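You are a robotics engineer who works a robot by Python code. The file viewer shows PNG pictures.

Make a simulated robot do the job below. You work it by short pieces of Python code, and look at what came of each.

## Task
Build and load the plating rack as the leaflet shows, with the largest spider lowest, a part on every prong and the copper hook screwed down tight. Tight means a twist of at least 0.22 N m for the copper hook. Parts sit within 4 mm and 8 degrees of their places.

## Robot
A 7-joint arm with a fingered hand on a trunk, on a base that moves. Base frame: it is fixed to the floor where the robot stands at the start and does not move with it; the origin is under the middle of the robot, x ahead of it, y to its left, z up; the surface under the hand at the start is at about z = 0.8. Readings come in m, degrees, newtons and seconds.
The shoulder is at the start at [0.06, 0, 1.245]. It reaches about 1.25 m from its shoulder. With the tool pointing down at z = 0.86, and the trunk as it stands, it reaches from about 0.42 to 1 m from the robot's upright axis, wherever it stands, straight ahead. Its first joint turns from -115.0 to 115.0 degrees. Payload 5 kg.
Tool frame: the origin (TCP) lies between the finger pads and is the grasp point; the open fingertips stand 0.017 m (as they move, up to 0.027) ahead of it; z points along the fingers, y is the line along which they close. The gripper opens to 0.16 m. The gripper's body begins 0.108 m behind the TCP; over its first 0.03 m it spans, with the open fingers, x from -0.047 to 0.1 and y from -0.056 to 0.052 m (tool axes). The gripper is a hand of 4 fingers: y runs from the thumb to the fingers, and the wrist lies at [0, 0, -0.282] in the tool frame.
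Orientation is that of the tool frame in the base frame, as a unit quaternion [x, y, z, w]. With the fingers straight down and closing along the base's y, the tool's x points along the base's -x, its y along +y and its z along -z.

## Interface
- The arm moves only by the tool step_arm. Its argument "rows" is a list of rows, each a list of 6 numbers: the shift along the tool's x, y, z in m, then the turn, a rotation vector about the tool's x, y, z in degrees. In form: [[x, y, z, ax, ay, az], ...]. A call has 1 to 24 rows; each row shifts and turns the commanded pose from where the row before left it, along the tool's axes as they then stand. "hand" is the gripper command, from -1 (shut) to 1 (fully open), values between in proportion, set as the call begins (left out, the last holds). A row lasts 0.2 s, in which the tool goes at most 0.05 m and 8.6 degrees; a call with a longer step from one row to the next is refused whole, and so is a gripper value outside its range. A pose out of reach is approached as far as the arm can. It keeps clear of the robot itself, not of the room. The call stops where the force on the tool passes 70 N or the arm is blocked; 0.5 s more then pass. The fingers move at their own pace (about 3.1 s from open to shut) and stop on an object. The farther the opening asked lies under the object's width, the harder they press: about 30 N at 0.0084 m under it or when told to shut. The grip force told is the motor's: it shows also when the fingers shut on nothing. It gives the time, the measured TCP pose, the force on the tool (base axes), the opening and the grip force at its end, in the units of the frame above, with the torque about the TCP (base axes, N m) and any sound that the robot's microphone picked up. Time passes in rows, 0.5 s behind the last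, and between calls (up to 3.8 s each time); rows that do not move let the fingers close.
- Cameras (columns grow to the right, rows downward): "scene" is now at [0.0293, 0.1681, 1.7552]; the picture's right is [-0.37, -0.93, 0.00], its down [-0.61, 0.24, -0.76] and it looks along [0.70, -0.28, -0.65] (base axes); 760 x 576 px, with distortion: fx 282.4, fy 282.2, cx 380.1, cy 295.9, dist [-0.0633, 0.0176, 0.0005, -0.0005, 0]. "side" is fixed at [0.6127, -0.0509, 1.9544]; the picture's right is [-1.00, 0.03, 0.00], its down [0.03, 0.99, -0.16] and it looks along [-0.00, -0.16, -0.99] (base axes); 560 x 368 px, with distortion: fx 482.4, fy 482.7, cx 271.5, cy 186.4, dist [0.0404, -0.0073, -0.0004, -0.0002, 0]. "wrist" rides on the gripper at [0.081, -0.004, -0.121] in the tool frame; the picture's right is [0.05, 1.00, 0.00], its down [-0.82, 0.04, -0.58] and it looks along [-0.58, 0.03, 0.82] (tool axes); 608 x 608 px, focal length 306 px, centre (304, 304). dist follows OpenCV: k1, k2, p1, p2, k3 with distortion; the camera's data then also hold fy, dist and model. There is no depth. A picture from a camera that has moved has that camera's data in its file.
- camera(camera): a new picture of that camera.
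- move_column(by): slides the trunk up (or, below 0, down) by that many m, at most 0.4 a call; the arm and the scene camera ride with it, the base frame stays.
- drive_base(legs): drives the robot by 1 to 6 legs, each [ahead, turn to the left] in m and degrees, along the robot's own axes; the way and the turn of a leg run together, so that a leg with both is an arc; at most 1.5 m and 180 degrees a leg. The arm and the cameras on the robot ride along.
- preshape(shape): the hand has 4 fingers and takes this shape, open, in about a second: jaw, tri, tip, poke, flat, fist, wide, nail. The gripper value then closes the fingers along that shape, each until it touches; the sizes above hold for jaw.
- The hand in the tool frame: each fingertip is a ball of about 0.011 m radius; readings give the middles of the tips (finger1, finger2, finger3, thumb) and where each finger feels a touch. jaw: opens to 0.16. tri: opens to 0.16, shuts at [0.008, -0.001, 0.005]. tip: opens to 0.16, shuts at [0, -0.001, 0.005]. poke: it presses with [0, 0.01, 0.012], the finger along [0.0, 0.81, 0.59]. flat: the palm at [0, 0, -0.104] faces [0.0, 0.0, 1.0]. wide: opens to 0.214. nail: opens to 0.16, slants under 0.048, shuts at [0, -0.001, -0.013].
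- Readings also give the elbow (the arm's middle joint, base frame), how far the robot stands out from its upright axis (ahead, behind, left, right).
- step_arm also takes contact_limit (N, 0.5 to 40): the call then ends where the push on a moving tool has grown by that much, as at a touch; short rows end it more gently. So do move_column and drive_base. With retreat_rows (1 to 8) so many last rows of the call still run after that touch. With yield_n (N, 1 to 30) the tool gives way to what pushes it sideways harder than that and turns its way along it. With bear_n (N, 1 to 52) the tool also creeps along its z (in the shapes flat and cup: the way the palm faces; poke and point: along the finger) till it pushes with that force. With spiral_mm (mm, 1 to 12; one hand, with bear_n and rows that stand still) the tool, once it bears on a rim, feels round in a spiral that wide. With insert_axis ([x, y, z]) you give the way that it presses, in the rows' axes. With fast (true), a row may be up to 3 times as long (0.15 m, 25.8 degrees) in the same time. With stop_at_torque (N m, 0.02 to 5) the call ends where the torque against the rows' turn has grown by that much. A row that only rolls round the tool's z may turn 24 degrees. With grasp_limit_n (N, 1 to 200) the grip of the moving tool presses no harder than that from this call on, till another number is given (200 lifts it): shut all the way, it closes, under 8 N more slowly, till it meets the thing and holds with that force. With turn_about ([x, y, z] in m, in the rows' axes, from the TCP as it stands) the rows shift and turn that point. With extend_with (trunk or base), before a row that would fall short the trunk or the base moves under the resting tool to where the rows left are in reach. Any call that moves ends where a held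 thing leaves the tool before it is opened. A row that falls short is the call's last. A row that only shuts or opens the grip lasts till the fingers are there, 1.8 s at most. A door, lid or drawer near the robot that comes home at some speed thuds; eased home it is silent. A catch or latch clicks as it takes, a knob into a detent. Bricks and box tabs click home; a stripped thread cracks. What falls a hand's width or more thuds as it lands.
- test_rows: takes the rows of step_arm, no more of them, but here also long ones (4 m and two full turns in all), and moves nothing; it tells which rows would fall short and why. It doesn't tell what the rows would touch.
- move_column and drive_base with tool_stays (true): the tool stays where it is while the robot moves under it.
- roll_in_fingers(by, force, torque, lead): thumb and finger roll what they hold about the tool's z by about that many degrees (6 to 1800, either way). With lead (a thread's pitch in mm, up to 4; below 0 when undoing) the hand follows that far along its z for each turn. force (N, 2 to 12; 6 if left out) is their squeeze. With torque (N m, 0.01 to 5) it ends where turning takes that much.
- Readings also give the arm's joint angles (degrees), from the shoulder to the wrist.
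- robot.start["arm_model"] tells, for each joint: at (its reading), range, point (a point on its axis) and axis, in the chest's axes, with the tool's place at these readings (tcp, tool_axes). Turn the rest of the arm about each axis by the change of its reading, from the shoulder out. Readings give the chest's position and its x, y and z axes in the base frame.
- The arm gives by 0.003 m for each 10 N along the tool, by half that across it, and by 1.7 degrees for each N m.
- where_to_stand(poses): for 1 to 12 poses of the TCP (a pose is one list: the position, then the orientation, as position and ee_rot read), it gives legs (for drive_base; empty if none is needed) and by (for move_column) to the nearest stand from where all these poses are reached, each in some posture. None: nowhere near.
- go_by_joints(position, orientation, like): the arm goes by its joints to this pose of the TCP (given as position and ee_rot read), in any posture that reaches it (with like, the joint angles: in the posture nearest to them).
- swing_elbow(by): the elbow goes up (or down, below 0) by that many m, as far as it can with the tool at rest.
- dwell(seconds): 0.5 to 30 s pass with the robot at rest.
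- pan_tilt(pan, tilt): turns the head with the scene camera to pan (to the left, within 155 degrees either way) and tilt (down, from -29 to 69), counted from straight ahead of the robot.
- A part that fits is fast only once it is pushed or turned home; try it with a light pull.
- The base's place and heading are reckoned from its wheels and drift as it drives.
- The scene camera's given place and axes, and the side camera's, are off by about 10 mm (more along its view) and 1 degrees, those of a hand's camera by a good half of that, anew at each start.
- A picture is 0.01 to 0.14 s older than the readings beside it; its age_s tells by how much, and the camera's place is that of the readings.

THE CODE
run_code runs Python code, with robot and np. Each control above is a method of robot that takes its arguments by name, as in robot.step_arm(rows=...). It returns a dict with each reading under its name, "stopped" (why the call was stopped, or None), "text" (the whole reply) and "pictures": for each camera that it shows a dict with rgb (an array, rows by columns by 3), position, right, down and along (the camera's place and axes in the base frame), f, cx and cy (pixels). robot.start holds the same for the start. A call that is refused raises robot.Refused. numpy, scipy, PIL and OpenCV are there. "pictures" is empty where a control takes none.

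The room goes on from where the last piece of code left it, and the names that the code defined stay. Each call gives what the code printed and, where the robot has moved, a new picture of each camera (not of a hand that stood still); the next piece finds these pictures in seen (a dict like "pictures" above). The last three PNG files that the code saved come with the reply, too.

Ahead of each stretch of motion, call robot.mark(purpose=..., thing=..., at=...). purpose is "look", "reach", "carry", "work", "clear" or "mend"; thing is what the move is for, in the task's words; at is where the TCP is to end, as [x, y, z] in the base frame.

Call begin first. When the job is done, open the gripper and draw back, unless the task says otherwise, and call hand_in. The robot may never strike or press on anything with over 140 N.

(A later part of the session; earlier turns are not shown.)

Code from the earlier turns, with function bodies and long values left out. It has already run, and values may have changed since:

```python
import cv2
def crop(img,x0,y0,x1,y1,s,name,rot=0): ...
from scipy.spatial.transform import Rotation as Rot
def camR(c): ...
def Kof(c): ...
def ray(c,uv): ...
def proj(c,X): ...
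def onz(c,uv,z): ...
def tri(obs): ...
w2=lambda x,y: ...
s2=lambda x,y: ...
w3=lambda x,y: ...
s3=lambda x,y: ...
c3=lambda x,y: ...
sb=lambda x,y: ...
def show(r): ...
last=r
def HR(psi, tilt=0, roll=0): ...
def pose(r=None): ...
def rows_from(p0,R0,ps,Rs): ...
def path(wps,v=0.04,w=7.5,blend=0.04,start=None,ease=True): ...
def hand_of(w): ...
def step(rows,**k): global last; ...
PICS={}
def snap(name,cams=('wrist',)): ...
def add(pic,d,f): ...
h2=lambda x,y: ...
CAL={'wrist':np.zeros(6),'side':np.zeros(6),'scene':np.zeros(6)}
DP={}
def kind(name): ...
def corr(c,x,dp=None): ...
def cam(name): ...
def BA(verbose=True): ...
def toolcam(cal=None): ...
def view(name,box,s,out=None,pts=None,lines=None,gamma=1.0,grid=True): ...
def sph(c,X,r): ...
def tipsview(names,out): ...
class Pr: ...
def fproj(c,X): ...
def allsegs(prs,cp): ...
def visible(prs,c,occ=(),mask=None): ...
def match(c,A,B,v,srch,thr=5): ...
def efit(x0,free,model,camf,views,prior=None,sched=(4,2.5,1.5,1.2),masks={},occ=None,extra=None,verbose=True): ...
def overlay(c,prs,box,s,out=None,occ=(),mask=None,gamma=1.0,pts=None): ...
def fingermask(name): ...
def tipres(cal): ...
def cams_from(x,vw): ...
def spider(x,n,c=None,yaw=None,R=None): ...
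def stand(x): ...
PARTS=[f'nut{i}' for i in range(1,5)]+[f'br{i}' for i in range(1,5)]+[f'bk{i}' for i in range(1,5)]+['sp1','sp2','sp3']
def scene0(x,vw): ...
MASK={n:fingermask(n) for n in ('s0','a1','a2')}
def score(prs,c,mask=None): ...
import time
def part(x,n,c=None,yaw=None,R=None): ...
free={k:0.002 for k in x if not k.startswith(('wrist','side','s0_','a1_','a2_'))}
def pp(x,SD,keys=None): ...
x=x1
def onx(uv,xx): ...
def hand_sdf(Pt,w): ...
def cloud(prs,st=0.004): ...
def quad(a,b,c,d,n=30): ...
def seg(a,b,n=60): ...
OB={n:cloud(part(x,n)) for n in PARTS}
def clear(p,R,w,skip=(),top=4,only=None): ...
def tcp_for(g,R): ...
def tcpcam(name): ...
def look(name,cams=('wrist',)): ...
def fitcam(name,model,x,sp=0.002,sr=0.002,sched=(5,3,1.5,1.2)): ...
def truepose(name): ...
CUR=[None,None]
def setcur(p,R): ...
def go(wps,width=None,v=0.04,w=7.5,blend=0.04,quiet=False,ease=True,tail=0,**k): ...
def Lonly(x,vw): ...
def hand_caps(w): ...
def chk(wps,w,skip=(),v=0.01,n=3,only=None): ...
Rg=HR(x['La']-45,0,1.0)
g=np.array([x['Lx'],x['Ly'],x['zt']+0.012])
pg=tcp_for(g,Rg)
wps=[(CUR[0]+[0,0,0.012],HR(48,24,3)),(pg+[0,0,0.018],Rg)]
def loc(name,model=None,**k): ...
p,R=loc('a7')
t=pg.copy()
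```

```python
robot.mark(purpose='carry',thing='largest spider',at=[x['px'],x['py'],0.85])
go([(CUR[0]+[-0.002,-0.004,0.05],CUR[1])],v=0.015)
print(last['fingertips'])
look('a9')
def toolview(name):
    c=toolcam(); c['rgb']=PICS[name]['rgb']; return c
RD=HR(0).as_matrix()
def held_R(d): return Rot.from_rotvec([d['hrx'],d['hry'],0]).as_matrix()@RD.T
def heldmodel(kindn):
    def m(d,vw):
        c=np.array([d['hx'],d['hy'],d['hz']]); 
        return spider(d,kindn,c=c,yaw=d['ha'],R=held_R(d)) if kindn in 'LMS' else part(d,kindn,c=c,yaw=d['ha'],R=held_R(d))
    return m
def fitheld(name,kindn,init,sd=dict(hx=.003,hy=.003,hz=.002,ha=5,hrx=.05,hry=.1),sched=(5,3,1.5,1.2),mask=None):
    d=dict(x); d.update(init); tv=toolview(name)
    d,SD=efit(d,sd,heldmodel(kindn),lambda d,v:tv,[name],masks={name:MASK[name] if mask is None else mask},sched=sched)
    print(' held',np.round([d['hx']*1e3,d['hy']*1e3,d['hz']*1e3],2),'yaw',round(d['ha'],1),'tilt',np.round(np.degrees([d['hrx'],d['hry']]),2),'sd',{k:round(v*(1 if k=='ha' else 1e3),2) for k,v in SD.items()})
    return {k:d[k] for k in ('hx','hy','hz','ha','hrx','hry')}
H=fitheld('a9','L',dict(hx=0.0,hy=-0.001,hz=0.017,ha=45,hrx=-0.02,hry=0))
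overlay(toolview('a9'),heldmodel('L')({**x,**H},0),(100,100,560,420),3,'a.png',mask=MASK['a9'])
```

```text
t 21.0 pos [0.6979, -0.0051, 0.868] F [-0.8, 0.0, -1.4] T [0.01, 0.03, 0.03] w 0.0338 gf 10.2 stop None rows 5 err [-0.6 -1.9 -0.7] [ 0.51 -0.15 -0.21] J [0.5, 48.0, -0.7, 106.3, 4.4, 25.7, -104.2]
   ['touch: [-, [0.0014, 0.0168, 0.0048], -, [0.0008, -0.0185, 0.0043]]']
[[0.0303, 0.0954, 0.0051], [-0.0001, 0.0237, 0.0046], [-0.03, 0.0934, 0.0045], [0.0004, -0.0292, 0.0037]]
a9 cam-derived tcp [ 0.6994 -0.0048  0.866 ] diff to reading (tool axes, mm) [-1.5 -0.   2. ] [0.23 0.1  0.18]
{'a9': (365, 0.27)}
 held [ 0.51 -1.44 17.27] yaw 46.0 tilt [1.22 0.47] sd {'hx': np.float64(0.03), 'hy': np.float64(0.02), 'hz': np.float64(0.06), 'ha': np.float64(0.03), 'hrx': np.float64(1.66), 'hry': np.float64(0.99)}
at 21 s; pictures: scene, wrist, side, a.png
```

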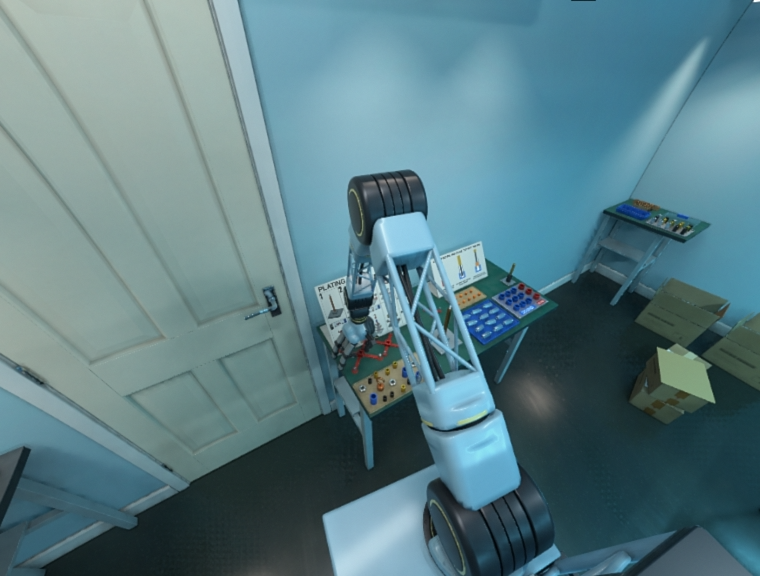

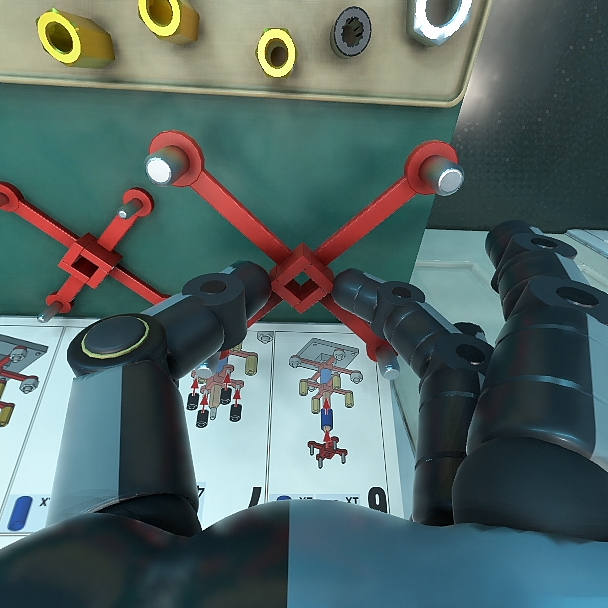

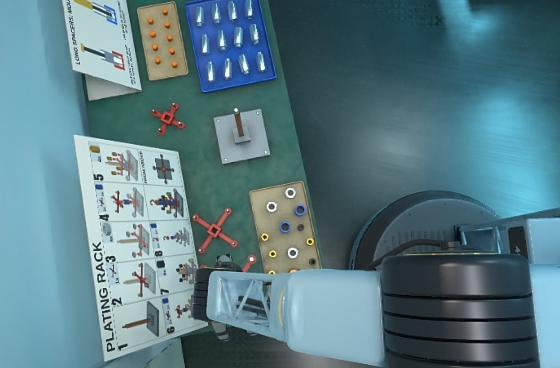

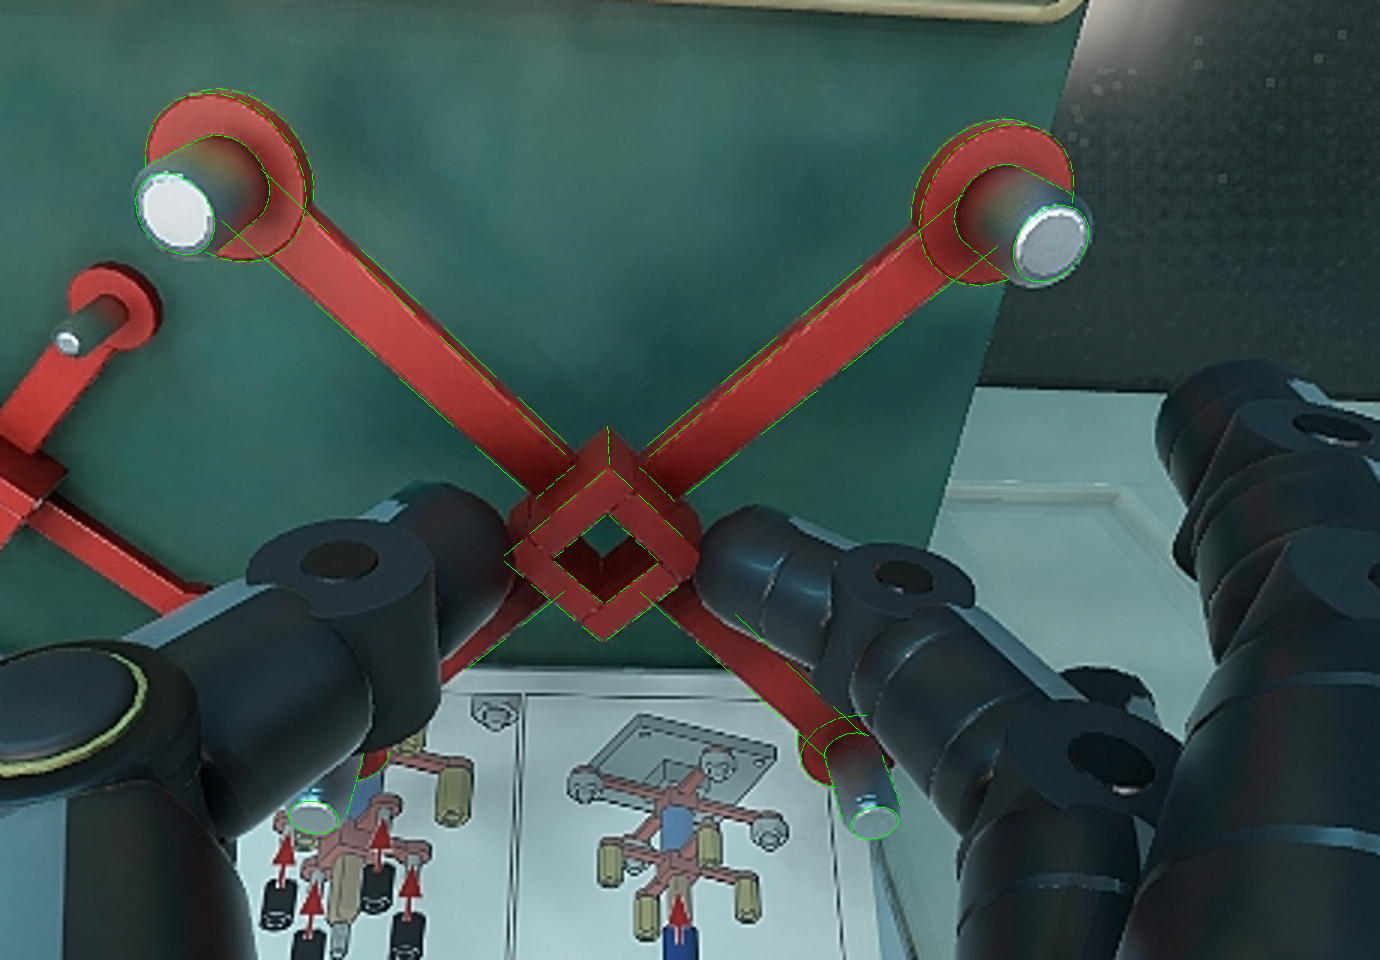

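```python
def tool_for(H,pos,yaw):
    Rp=Rot.from_matrix(held_R(H))*Rot.from_euler('z',H['ha'],degrees=True); R=Rot.from_euler('z',yaw,degrees=True)*Rp.inv()
    return np.array(pos)-R.apply([H['hx'],H['hy'],H['hz']]),R
def psi_of(R): v=-R.as_matrix()[:,0]; return np.degrees(np.arctan2(v[1],v[0]))
OB.pop('L',None)
ztop=x['zt']+x['sh']
pt,Rt=tool_for(H,(x['px'],x['py'],ztop+0.012),x['pa']); print(pt,psi_of(Rt))
wps=[((0.685,-0.06,0.96),HR(2,0,1.3)),((0.668,-0.22,1.055),HR(-20,0,1.3)),(pt+[0,0,0.008],Rt),(pt,Rt)]
chk(wps,0.034,v=0.03)
go(wps,v=0.035,w=6,blend=0.06)
print(last['fingertips'])
def st(x,vw): return stand(x)
look('b1')
H=fitheld('b1','L',H,sched=(3,1.5,1.2))
overlay(cam('b1'),stand(x),(100,40,500,400),3.5,'a.png',mask=MASK['b1'])
```

```text
[ 0.6732 -0.3695  1.0421] -36.326317255361516
clear [(22.6, 'posttop', 'tnail', '17/19'), (22.8, 'stand', 'tnail', '17/19'), (71.6, 'M', 'thumb2', '1/19')]
t 24.5 pos [0.6724, -0.372, 1.0395] F [-0.7, -0.5, -2.3] T [-0.03, -0.01, 0.01] w 0.0338 gf 9.9 stop None rows 15 err [-0.8 -2.5 -2.6] [ 0.28  0.06 -0.15] J [22.6, 39.8, -13.0, 94.0, 13.0, 47.2, -95.1]
   ['touch: [-, [0.0017, 0.0167, 0.0046], -, [0.0011, -0.0188, 0.0043]]']
[[0.0303, 0.0954, 0.0051], [-0.0001, 0.0237, 0.0046], [-0.03, 0.0934, 0.0045], [0.0004, -0.0292, 0.0037]]
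b1 cam-derived tcp [ 0.6728 -0.3728  1.0385] diff to reading (tool axes, mm) [-0.8 -0.4  1. ] [ 0.29 -0.02 -0.01]
{'b1': (366, 0.28)}
 held [ 0.45 -1.38 17.4 ] yaw 46.1 tilt [1.24 0.49] sd {'hx': np.float64(0.03), 'hy': np.float64(0.02), 'hz': np.float64(0.06), 'ha': np.float64(0.03), 'hrx': np.float64(1.59), 'hry': np.float64(0.95)}
at 24 s; pictures: scene, wrist, side, a.png
```

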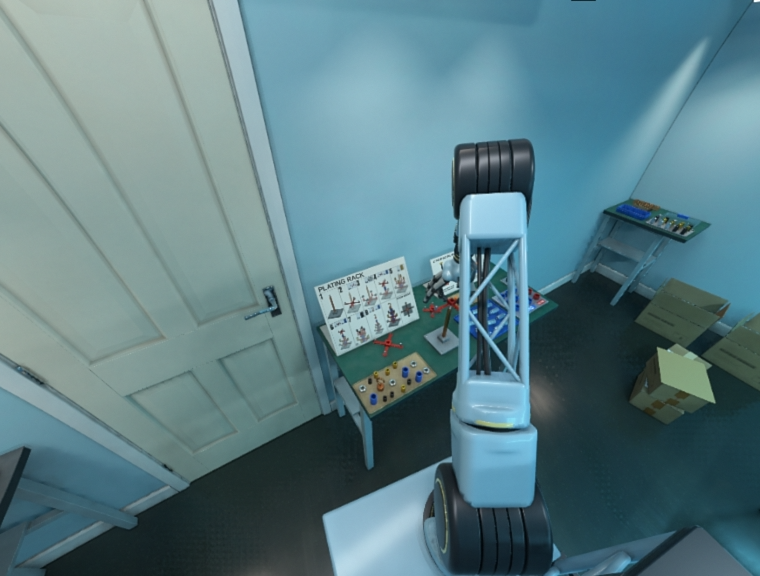

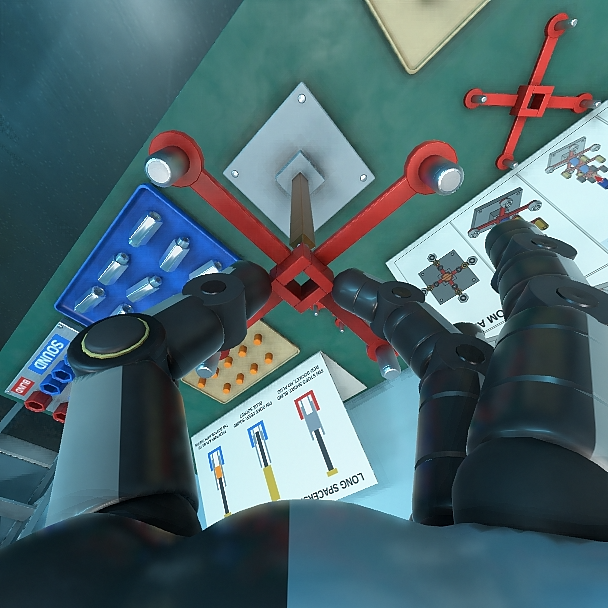

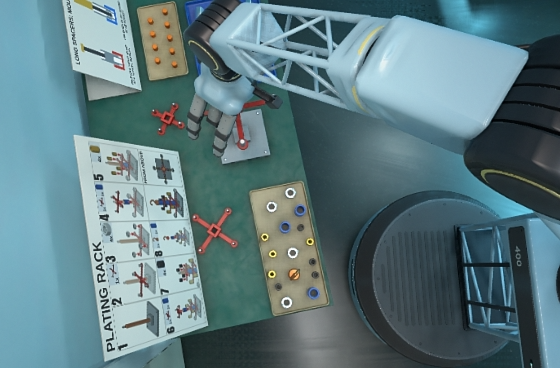

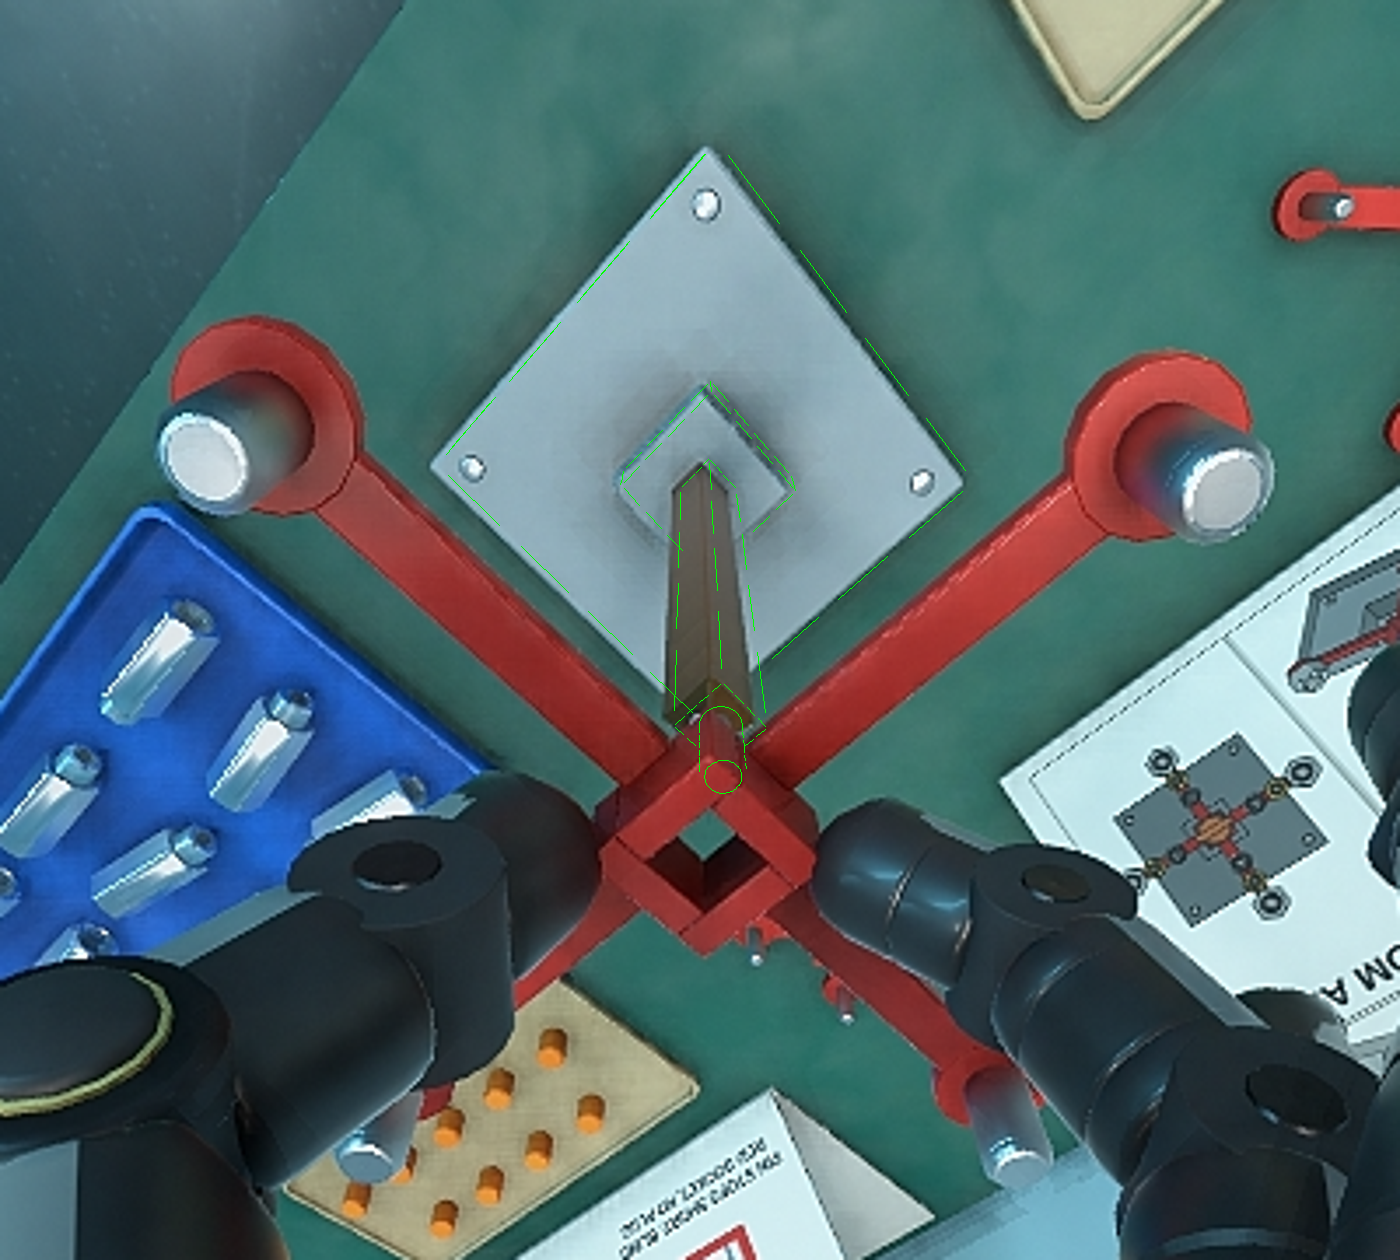

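```python
def stand(x):
    c=(x['px'],x['py'],x['zt']); a=x['pa']
    return [Pr(c,a,4,x['plw'],0,x['plh'],side=False,bot=False),Pr(c,a,4,x['bw'],x['plh'],x['bh']),Pr(c,a,4,x['pw'],x['bh'],x['ph']),Pr(c,0,0,x['sr'],x['ph']+0.004,x['sh'],ch=0.0008,bot=False)]
x['ph']=0.190
def heldmask(name,kindn,H,grow=3):
    tv=toolview(name); m=np.zeros((608,608),np.uint8)
    for p in heldmodel(kindn)({**x,**H},0):
        uv=fproj(tv,cloud([p],0.01)); cv2.fillConvexPoly(m,cv2.convexHull(uv.astype(np.int32)),1)
    return cv2.dilate(m,np.ones((2*grow+1,)*2,np.uint8))>0
FM={k:v.copy() for k,v in MASK.items()}
MASK['b1']=FM['b1']|heldmask('b1','L',H); MASK['a9']=FM['a9']|heldmask('a9','L',H)
PRESENT={vw:['L','M','S']+PARTS for vw in ('s0','a1','a2','s0_side','a3','a4','a5','a6','a7')}
for vw in('a9','b1'): PRESENT[vw]=['M','S']+PARTS
def inview(vw,n):
    c=PICS[vw]; X=np.array([[x[n+'x'],x[n+'y'],0.81]]); uv=fproj(c,X)[0]; return (X[0]-c['position'])@c['along']>0.02 and -80<uv[0]<690 and -80<uv[1]<600
def scene1(d,vw):
    o=stand(d) if inview(vw,'p') else []
    for n in PRESENT[vw]:
        if inview(vw,n): o+=spider(d,n) if n in 'LMS' else part(d,n)
    return o
for vw in ('a9','b1'): fitcam(vw,scene1,x,sr=0.002)
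views=['s0','a1','a2','s0_side','a3','a5','a6','a7','a9','b1']
d=dict(x); fr={k:v for k,v in free.items() if '_d' not in k}; pr={k:0 for k in fr if k.startswith(('wrist','side'))}
for vw in views:
    if vw=='s0_side': continue
    for i in range(6): d[f'{vw}_d{i}']=DP[vw][i]; fr[f'{vw}_d{i}']=0.002 if i<3 else 0.0015; pr[f'{vw}_d{i}']=0
def extra(d):
    cal=np.array([d[f'wrist{i}'] for i in range(6)]); tc=toolcam(cal); o=[tipres(cal)/3]
    for vw in views:
        if vw=='s0_side': continue
        c=cams_from(d,vw); R=np.array([c['right'],c['down'],c['along']]).T@np.array([tc['right'],tc['down'],tc['along']]); p=c['position']-R@tc['position']
        o.append((p-PICS[vw]['tcp'])/(0.0015 if vw=='a2' else 0.0005)); o.append((Rot.from_matrix(R)*Rot.from_quat(PICS[vw]['q']).inv()).as_rotvec()/0.002)
    return np.concatenate(o)
t0=time.time()
x2,SD=efit(d,fr,scene1,cams_from,views,prior=pr,sched=(2,1.2),masks=MASK,extra=extra); print(time.time()-t0)
pp(x2,SD,[k for k in SD if '_d' not in k]); print(np.round(extra(x2)[12:].reshape(-1,6),1))
```

```text
{'a9': (628, 0.29)}
 cam shift mm [-1.69  0.67  1.05] deg [ 0.01 -0.15 -0.02] sd [0.13 0.16 0.09]
{'b1': (635, 0.2)}
 cam shift mm [1.14 0.6  0.74] deg [0.3  0.03 0.08] sd [0.27 0.28 0.24]
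{'s0': (2670, 0.19), 'a1': (2641, 0.2), 'a2': (1009, 0.21), 's0_side': (2340, 0.25), 'a3': (632, 0.27), 'a5': (593, 0.27), 'a6': (742, 0.24), 'a7': (692, 0.24), 'a9': (672, 0.28), 'b1': (637, 0.2)}
98.83905792236328
zt 801.32±0.70; tray 3.93±0.07; hub 12.50±0.02; hubh 15.53±0.04; hole 6.42±0.02; armh 4.66±0.04; armw 4.81±0.02; pch 1.28±0.02; Lr 78.05±0.08; Ld 10.96±0.02; Lp 5.93±0.01; Lh 24.55±0.05; Mr 55.96±0.06; Md 8.47±0.02; Mp 3.42±0.02; Mh 24.34±0.08; Sr 35.88±0.12; Sd 8.60±0.11; Sp 3.14±0.11; Sh 23.36±0.35; plw 59.64±0.10; plh 11.55±0.40; bw 18.62±0.07; bh 29.49±0.40; pw 5.86±0.05; ph 189.79±0.31; sr 3.83±0.09; sh 211.91±0.62; px 671.37±0.46; py -370.24±0.49; pa 9.64±0.13; nuR 11.63±0.05; nuH 12.94±0.08; nur 7.27±0.04; brR 7.90±0.02; brH 26.24±0.06; brr 4.87±0.02; bkR 7.80±0.02; bkH 20.06±0.05; bkr 4.28±0.02; spR 12.41±0.04; spH 39.83±0.19; spr 8.91±0.06; Lx 700.30±0.39; Ly -0.11±0.47; La 54.62±0.06; Mx 741.12±0.39; My -140.75±0.48; Ma 54.63±0.06; Sx 853.50±0.57; Sy -420.91±0.61; Sa 62.35±0.15; nut1x 557.20±0.38; nut1y -225.46±0.44; nut2x 603.04±0.37; nut2y -193.16±0.44; nut3x 556.84±0.36; nut3y -82.69±0.44; nut4x 575.18±0.38; nut4y 30.32±0.45; br1x 516.42±0.36; br1y -106.28±0.43; br2x 621.78±0.35; br2y -120.19±0.43; br3x 604.29±0.35; br3y -81.37±0.43; br4x 607.61±0.36; br4y -35.04±0.43; bk1x 535.91±0.36; bk1y -140.90±0.43; bk2x 511.41±0.37; bk2y -60.26±0.44; bk3x 506.10±0.37; bk3y -30.14±0.45; bk4x 593.42±0.37; bk4y -5.12±0.44; sp1x 536.82±0.36; sp1y -180.36±0.43; sp2x 573.56±0.36; sp2y -141.48±0.43; sp3x 514.07±0.38; sp3y 10.31±0.45; nut1a 15.94±1.65; nut2a 52.30±1.58; nut3a 51.59±1.40; nut4a 49.16±0.52; br1a 14.37±1.39; br2a 34.89±0.42; br3a 24.40±0.74; br4a 12.32±0.25; nuT 11.98±0.04; brT 7.71±0.02; wrist0 0.85±0.39; wrist1 1.26±0.51; wrist2 -7.27±0.57; wrist3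 -6.53±0.50; wrist4 -1.93±0.86; wrist5 -2.59±0.81; side0 0.49±2.25; side1 -5.12±2.67; side2 -8.29±1.19; side3 0.91±2.25; side4 4.24±1.95; side5 3.44±1.11
[[-0.6 -0.8  0.9 -0.6 -0.2 -0.1]
 [ 0.4  1.5 -0.6  0.4  2.  -0.1]
 [ 0.7  0.2  0.   0.7 -0.8  0.3]
 [-1.5 -0.9  0.5 -0.6 -0.6 -1.5]
 [ 1.1  1.  -0.8 -0.2 -0.  -0.7]
 [ 0.5 -0.7  0.9  0.6 -0.3 -0.6]
 [-1.2 -2.1 -0.4 -1.  -0.5 -1. ]
 [ 0.5  1.3 -0.7 -1.  -0.3 -0.8]
 [ 1.1  0.4 -0.4 -0.   0.7  0.2]]
at 24 s; pictures: none, as the robot has not moved
```

```python
x={k:v for k,v in x2.items() if '_d' not in k}
for k in ('wrist','side'): CAL[k]=np.array([x[f'{k}{i}'] for i in range(6)])
for vw in views:
    if vw!='s0_side': DP[vw]=np.array([x2[f'{vw}_d{i}'] for i in range(6)])
x['zt0']=x['zt']
H=fitheld('b1','L',H,sched=(2,1.2),mask=FM['b1'])
p,R=truepose('b1'); print(p,pose()[0]); setcur(p,R)
ztop=x['zt']+x['sh']
pt,Rt=tool_for(H,(x['px'],x['py'],ztop+0.003),x['pa']); print(pt-p,(Rt*R.inv()).as_rotvec(degrees=True))
go([(pt,Rt),(pt+[0,0,-0.048],Rt)],v=0.005,contact_limit=3,blend=0.002)
look('b2'); H2=fitheld('b2','L',H,sched=(3,1.5,1.2))
view('b2',(200,140,410,350),5,'a.png',gamma=.7)
```

```text
{'b1': (365, 0.3)}
 held [ 1.13 -1.11 17.46] yaw 46.1 tilt [1.22 0.59] sd {'hx': np.float64(0.03), 'hy': np.float64(0.02), 'hz': np.float64(0.06), 'ha': np.float64(0.03), 'hrx': np.float64(1.64), 'hry': np.float64(1.01)}
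[ 0.673  -0.3718  1.0393] [ 0.6724 -0.372   1.0395]
[-0.0004  0.0016 -0.0056] [-0.3474 -0.2268 -0.0546]
t 27.3 pos [0.673, -0.3701, 0.9869] F [0.5, 0.1, -2.6] T [0.04, -0.01, 0.0] w 0.0338 gf 10.3 stop None rows 13 err [0.4 0.1 1.2] [0.21 0.07 0.13] J [22.9, 43.6, -12.3, 94.8, 14.3, 42.6, -95.9]
   ['touch: [-, [0.0022, 0.0175, 0.0045], -, [0.0012, -0.0187, 0.0041]]']
b2 cam-derived tcp [ 0.6744 -0.3716  0.9858] diff to reading (tool axes, mm) [-2.  -0.4  1.1] [0.14 0.02 0.06]
{'b2': (367, 0.27)}
 held [ 1.29 -1.15 17.47] yaw 46.4 tilt [1.18 0.31] sd {'hx': np.float64(0.03), 'hy': np.float64(0.02), 'hz': np.float64(0.06), 'ha': np.float64(0.03), 'hrx': np.float64(1.58), 'hry': np.float64(0.95)}
at 27 s; pictures: scene, wrist, side, a.png
```

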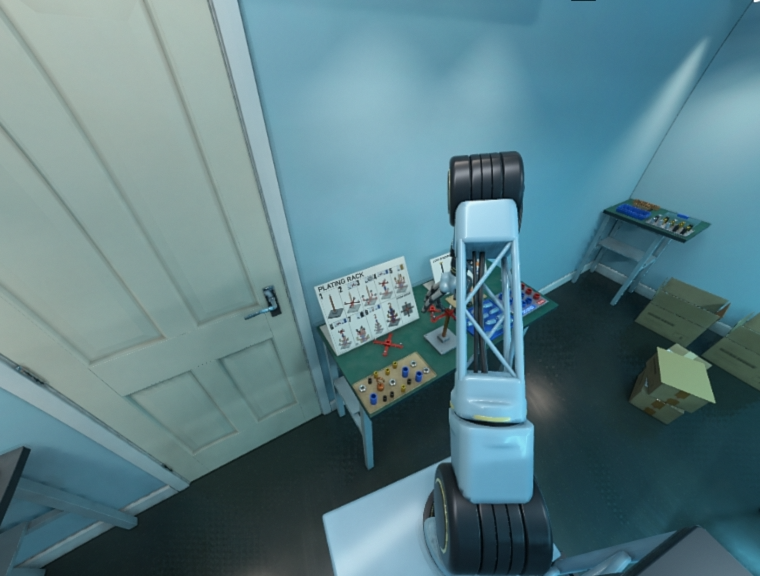

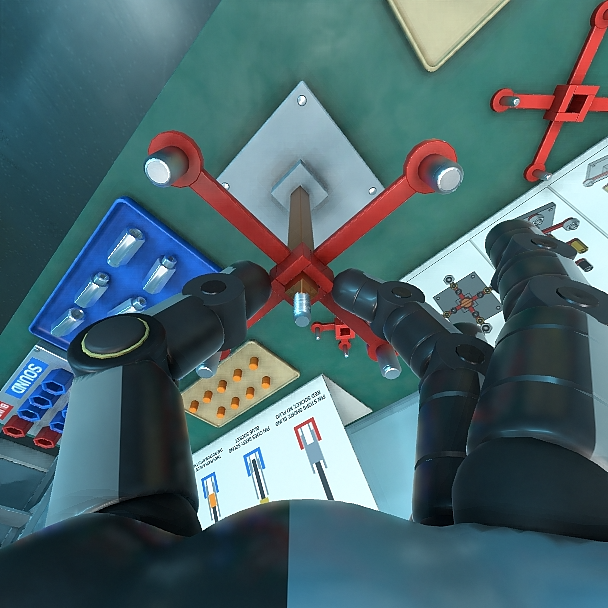

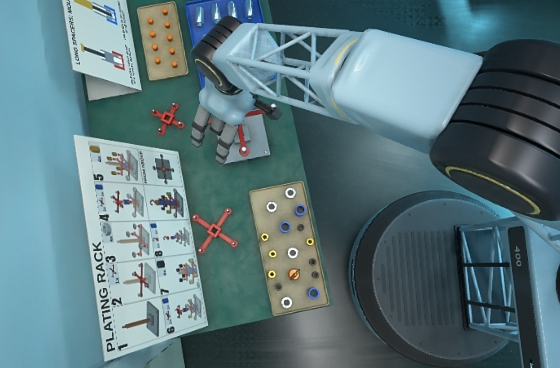

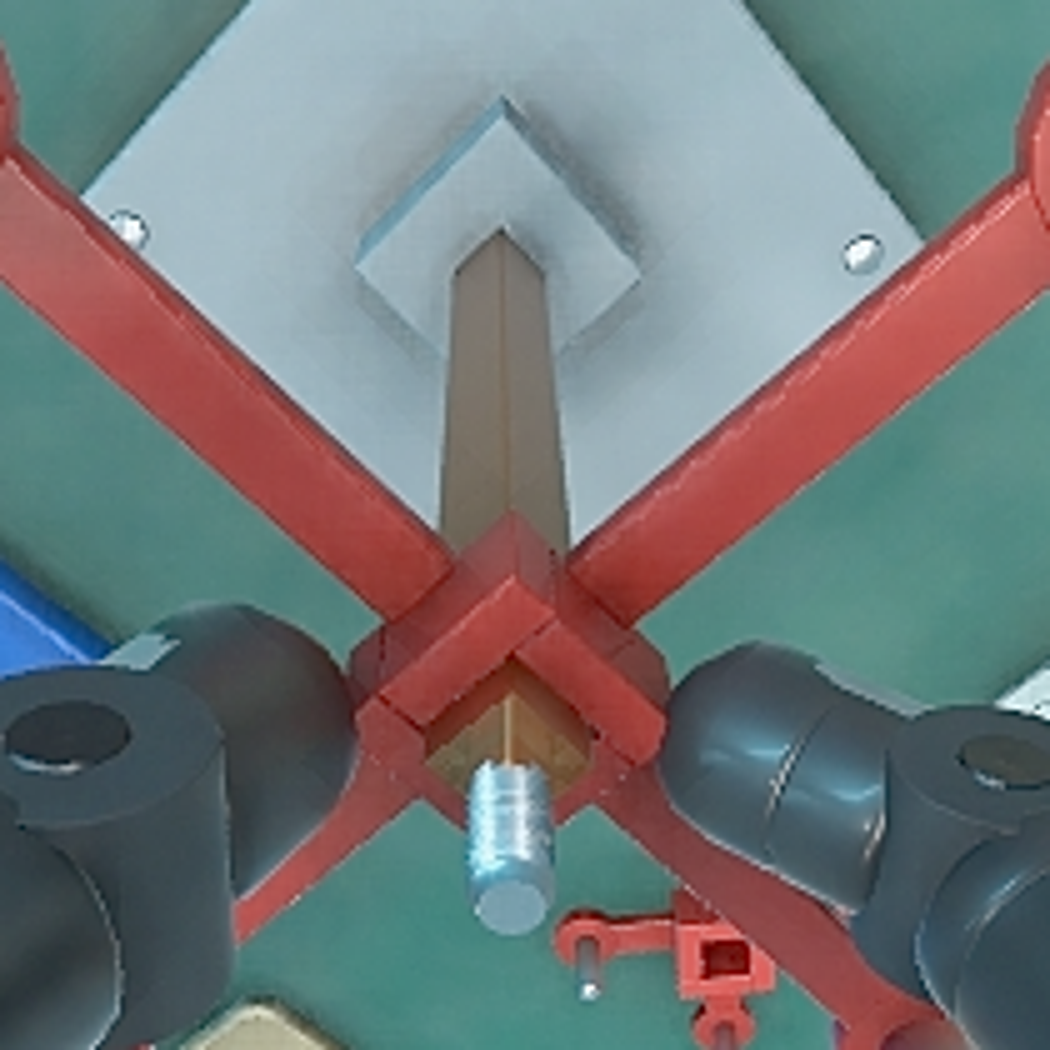

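```python
PIN=np.array([0.0014,-0.001,0.0044])
def slide_rows(pin,dz,tilt,n):
    p0,R0=CUR; c0=p0+R0.apply(pin); ps=[];Rs=[]
    for i in range(1,n+1):
        u=i/n; s=u*u*(3-2*u)*.5+u*.5
        R=R0*Rot.from_rotvec([0,-np.radians(tilt)*s,0]); Rs.append(R); ps.append(c0+[0,0,dz*u]-R.apply(pin))
    return ps,Rs
ps,Rs=slide_rows(PIN,-0.062,32,14)
print(Rs[-1].as_matrix()[:,2], (Rs[-1].inv()*HR(psi_of(CUR[1]),32,1.2)).magnitude())
for p,R in list(zip(ps,Rs))[3::2]: print(clear(p,R,0.034,top=2))
for dz in (.02,.04,.06,.077): print(clear(ps[-1]-[0,0,dz],Rs[-1],0.034,top=3))
def run(ps,Rs,**k):
    rows=rows_from(CUR[0],CUR[1],ps,Rs); r=step(rows,**k); p,R=pose()
    if r['stopped']: setcur(p,R)
    else: setcur(ps[-1],Rs[-1])
    print(f"t {r['time']} pos {r['position']} F {r['contact_force']} T {r['wrist_torque']} w {r['grip_width']} gf {r['gripper_force']} stop {r['stopped']} err",np.round((p-ps[-1])*1e3,1),np.round((R*Rs[-1].inv()).as_rotvec(degrees=True),2),'J',r['joint angles'],r.get('touch'))
    return r
print(robot.test_rows(rows=rows_from(CUR[0],CUR[1],ps+[ps[-1]-[0,0,.04],ps[-1]-[0,0,.077]],Rs+[Rs[-1]]*2))['text'])
```

```text
[ 0.4436 -0.3059 -0.8424] 0.010249366109089265
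[(8.9, 'posttop', 'thumb2'), (9.1, 'stand', 'thumb2')]
[(8.9, 'posttop', 'thumb2'), (9.1, 'stand', 'thumb2')]
[(8.8, 'posttop', 'thumb2'), (9.1, 'stand', 'thumb2')]
[(8.8, 'posttop', 'thumb2'), (9.0, 'stand', 'thumb2')]
[(8.8, 'posttop', 'thumb2'), (9.0, 'stand', 'thumb2')]
[(8.8, 'posttop', 'thumb2'), (9.0, 'stand', 'thumb2')]
[(8.8, 'posttop', 'thumb2'), (9.0, 'stand', 'thumb2'), (86.9, 'M', 'spare+12')]
[(8.6, 'posttop', 'palm'), (9.0, 'stand', 'palm'), (72.0, 'M', 'spare+12')]
[(7.7, 'posttop', 'palm'), (7.9, 'stand', 'palm'), (59.8, 'M', 'spare+12')]
[(1.4, 'stand', 'thumb2'), (7.7, 'posttop', 'palm'), (52.6, 'M', 'spare+12')]
every row is in reach
fingertips at the last pose, as now bent (base frame): [[0.71, -0.278, 0.83], [0.688, -0.351, 0.845], [0.749, -0.31, 0.863], [0.656, -0.393, 0.845]]
at 27 s; pictures: scene, wrist, side
```

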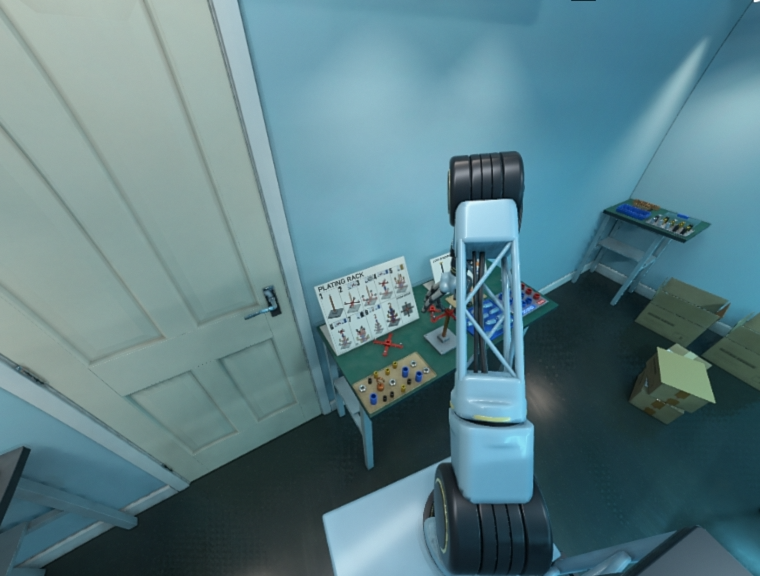

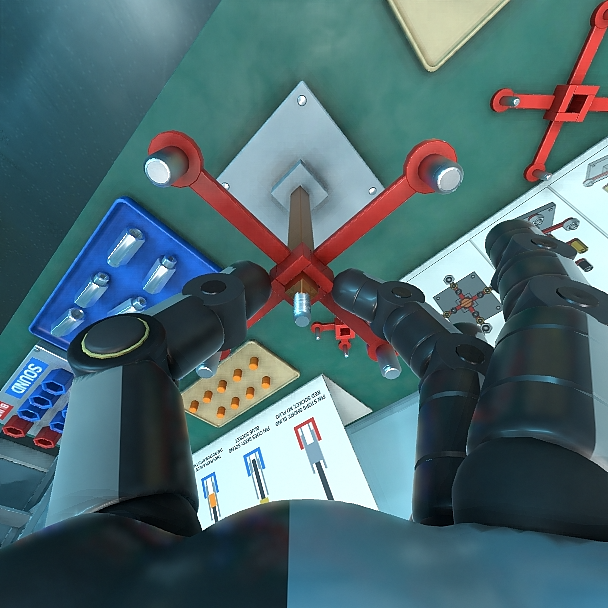

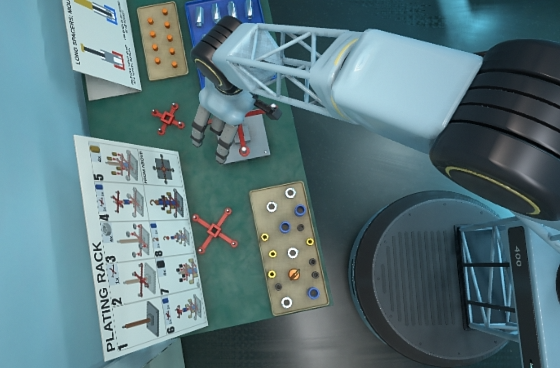

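```python
ps,Rs=slide_rows(PIN,-0.062,32,14)
run(ps,Rs,contact_limit=7)
look('b3')
view('b3',(150,140,460,450),4,'a.png',gamma=.7)
```

```text
t 30.6 pos [0.672, -0.3676, 0.927] F [-0.7, -3.0, 0.3] T [-0.01, 0.04, -0.03] w 0.0313 gf 9.8 stop None err [1.5 1.1 3.2] [0.17 0.14 0.07] J [33.1, 42.5, 3.6, 118.1, 18.3, -13.7, -103.4] [None, [0.0022, 0.0158, 0.0041], None, [0.0023, -0.0184, 0.0027]]
b3 cam-derived tcp [ 0.6747 -0.3703  0.9256] diff to reading (tool axes, mm) [-2.4 -0.6  3.2] [ 0.13 -0.09  0.12]
at 31 s; pictures: scene, wrist, side, a.png
```

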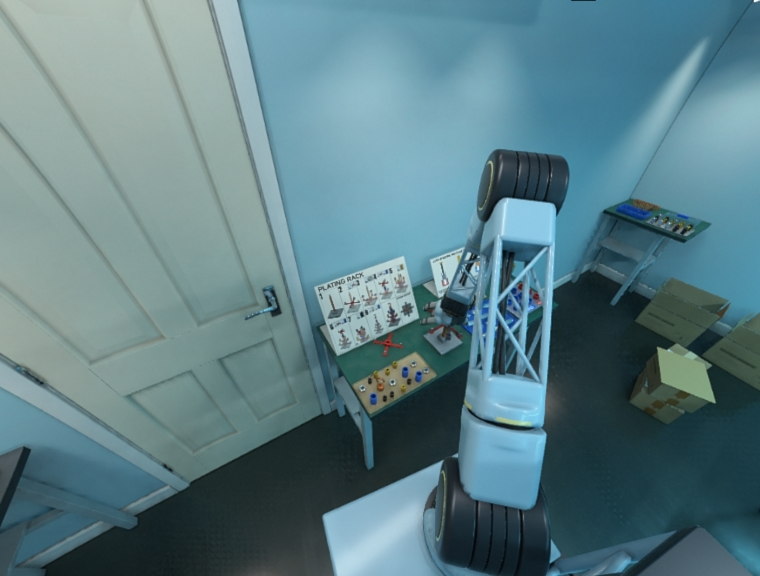

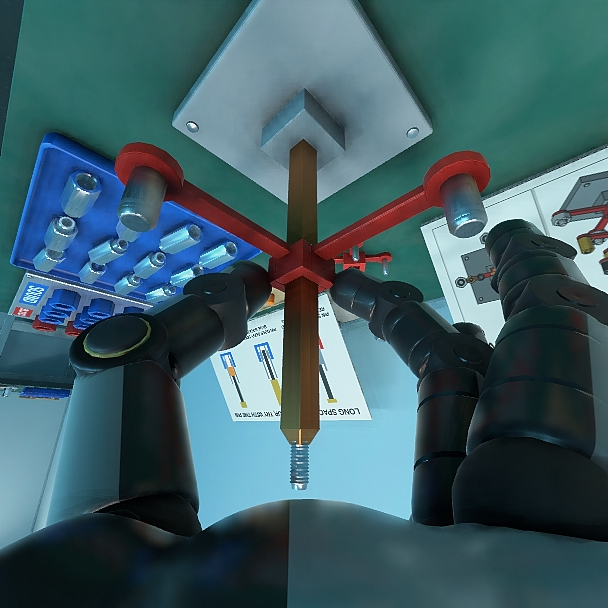

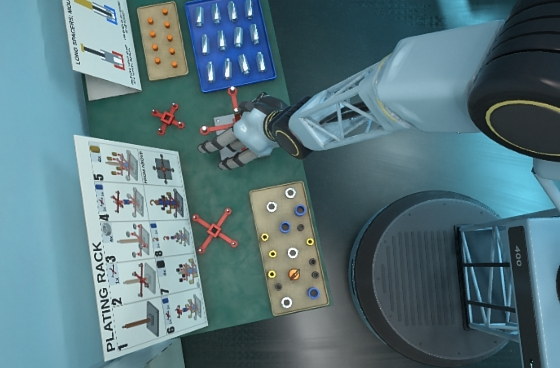

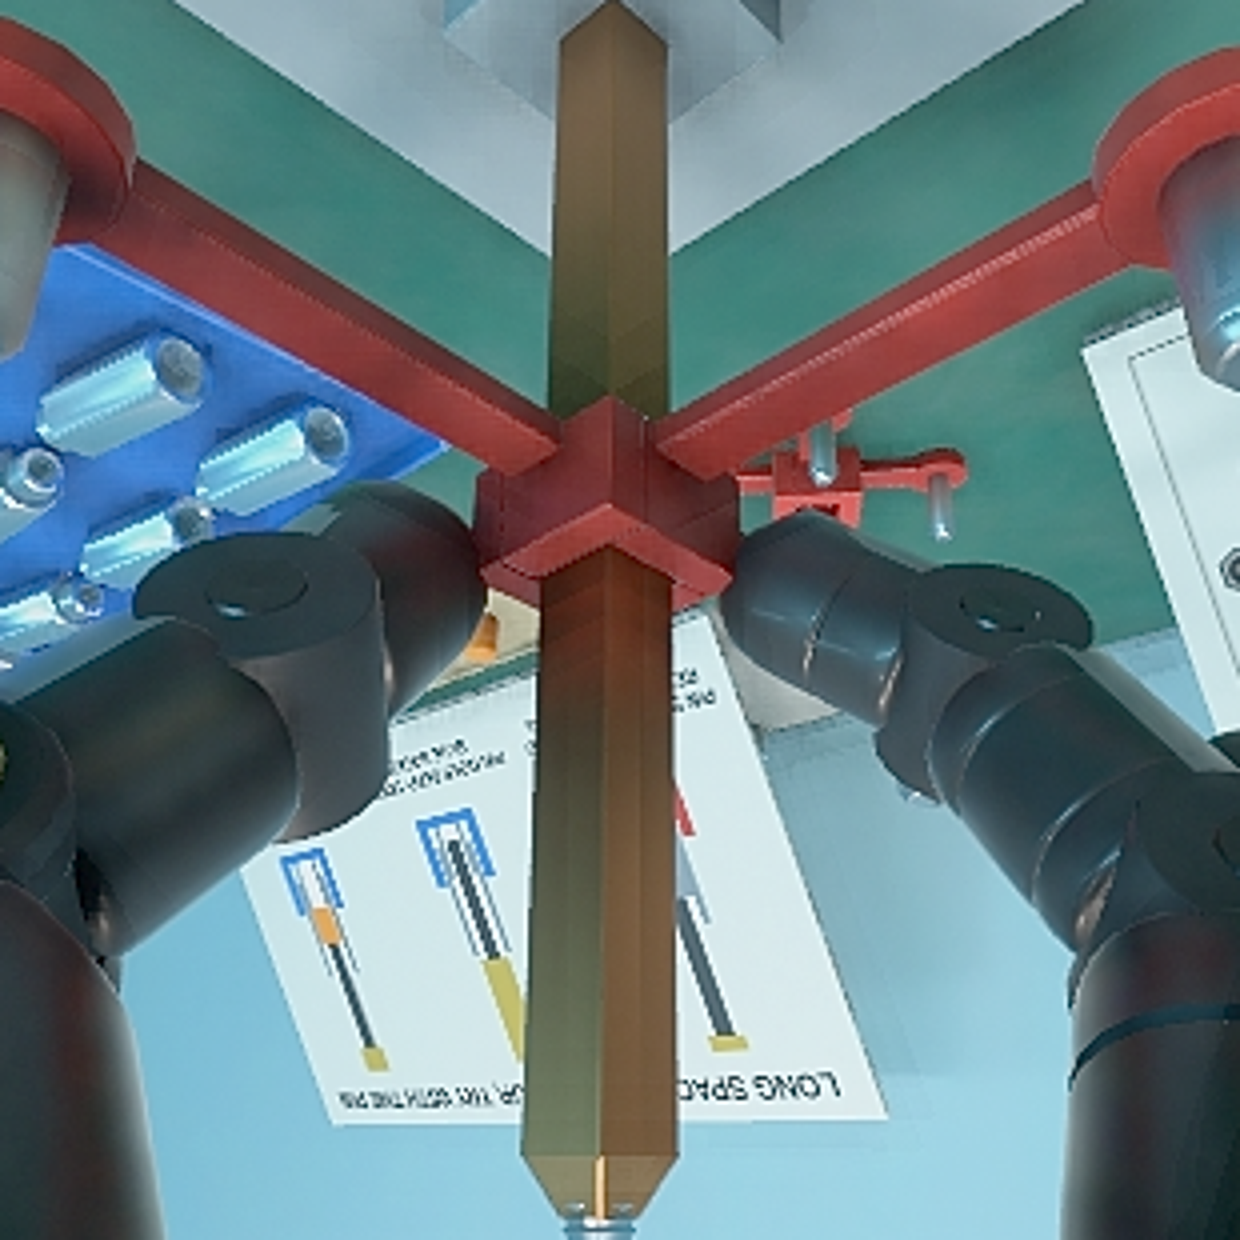

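```python
p0=CUR[0].copy()
go([(p0+[-0.0003,-0.0008,-0.008],CUR[1]),(p0+[-0.0003,-0.0008,-0.078],CUR[1])],v=0.005,contact_limit=5)
look('b4')
view('b4',(100,100,500,500),3,'a.png',gamma=.7)
```

```text
t 34.9 pos [0.6719, -0.371, 0.8499] F [0.0, -1.9, 0.5] T [0.01, -0.03, 0.0] w 0.0275 gf 10.2 stop stopped in row 18: the force on the tool changed by as much as was asked; the commanded pose now lies on the row's line, as far along as the tool got rows 18 err [ 1.7 -1.5  4.1] [0.24 0.01 0.11] J [35.4, 51.1, 5.9, 115.5, 16.0, -19.8, -102.8]
   ['touch: [-, [0.0041, 0.018, 0.0065], -, [0.0025, -0.0162, 0.0035]]', "stopped in row 18: the force on the tool changed by as much as was asked; the commanded pose now lies on the row's line, as far along as the tool got"]
b4 cam-derived tcp [ 0.6749 -0.3721  0.8502] diff to reading (tool axes, mm) [-2.7  1.   1.4] [ 0.08 -0.14  0.19]
at 35 s; pictures: scene, wrist, side, a.png
```

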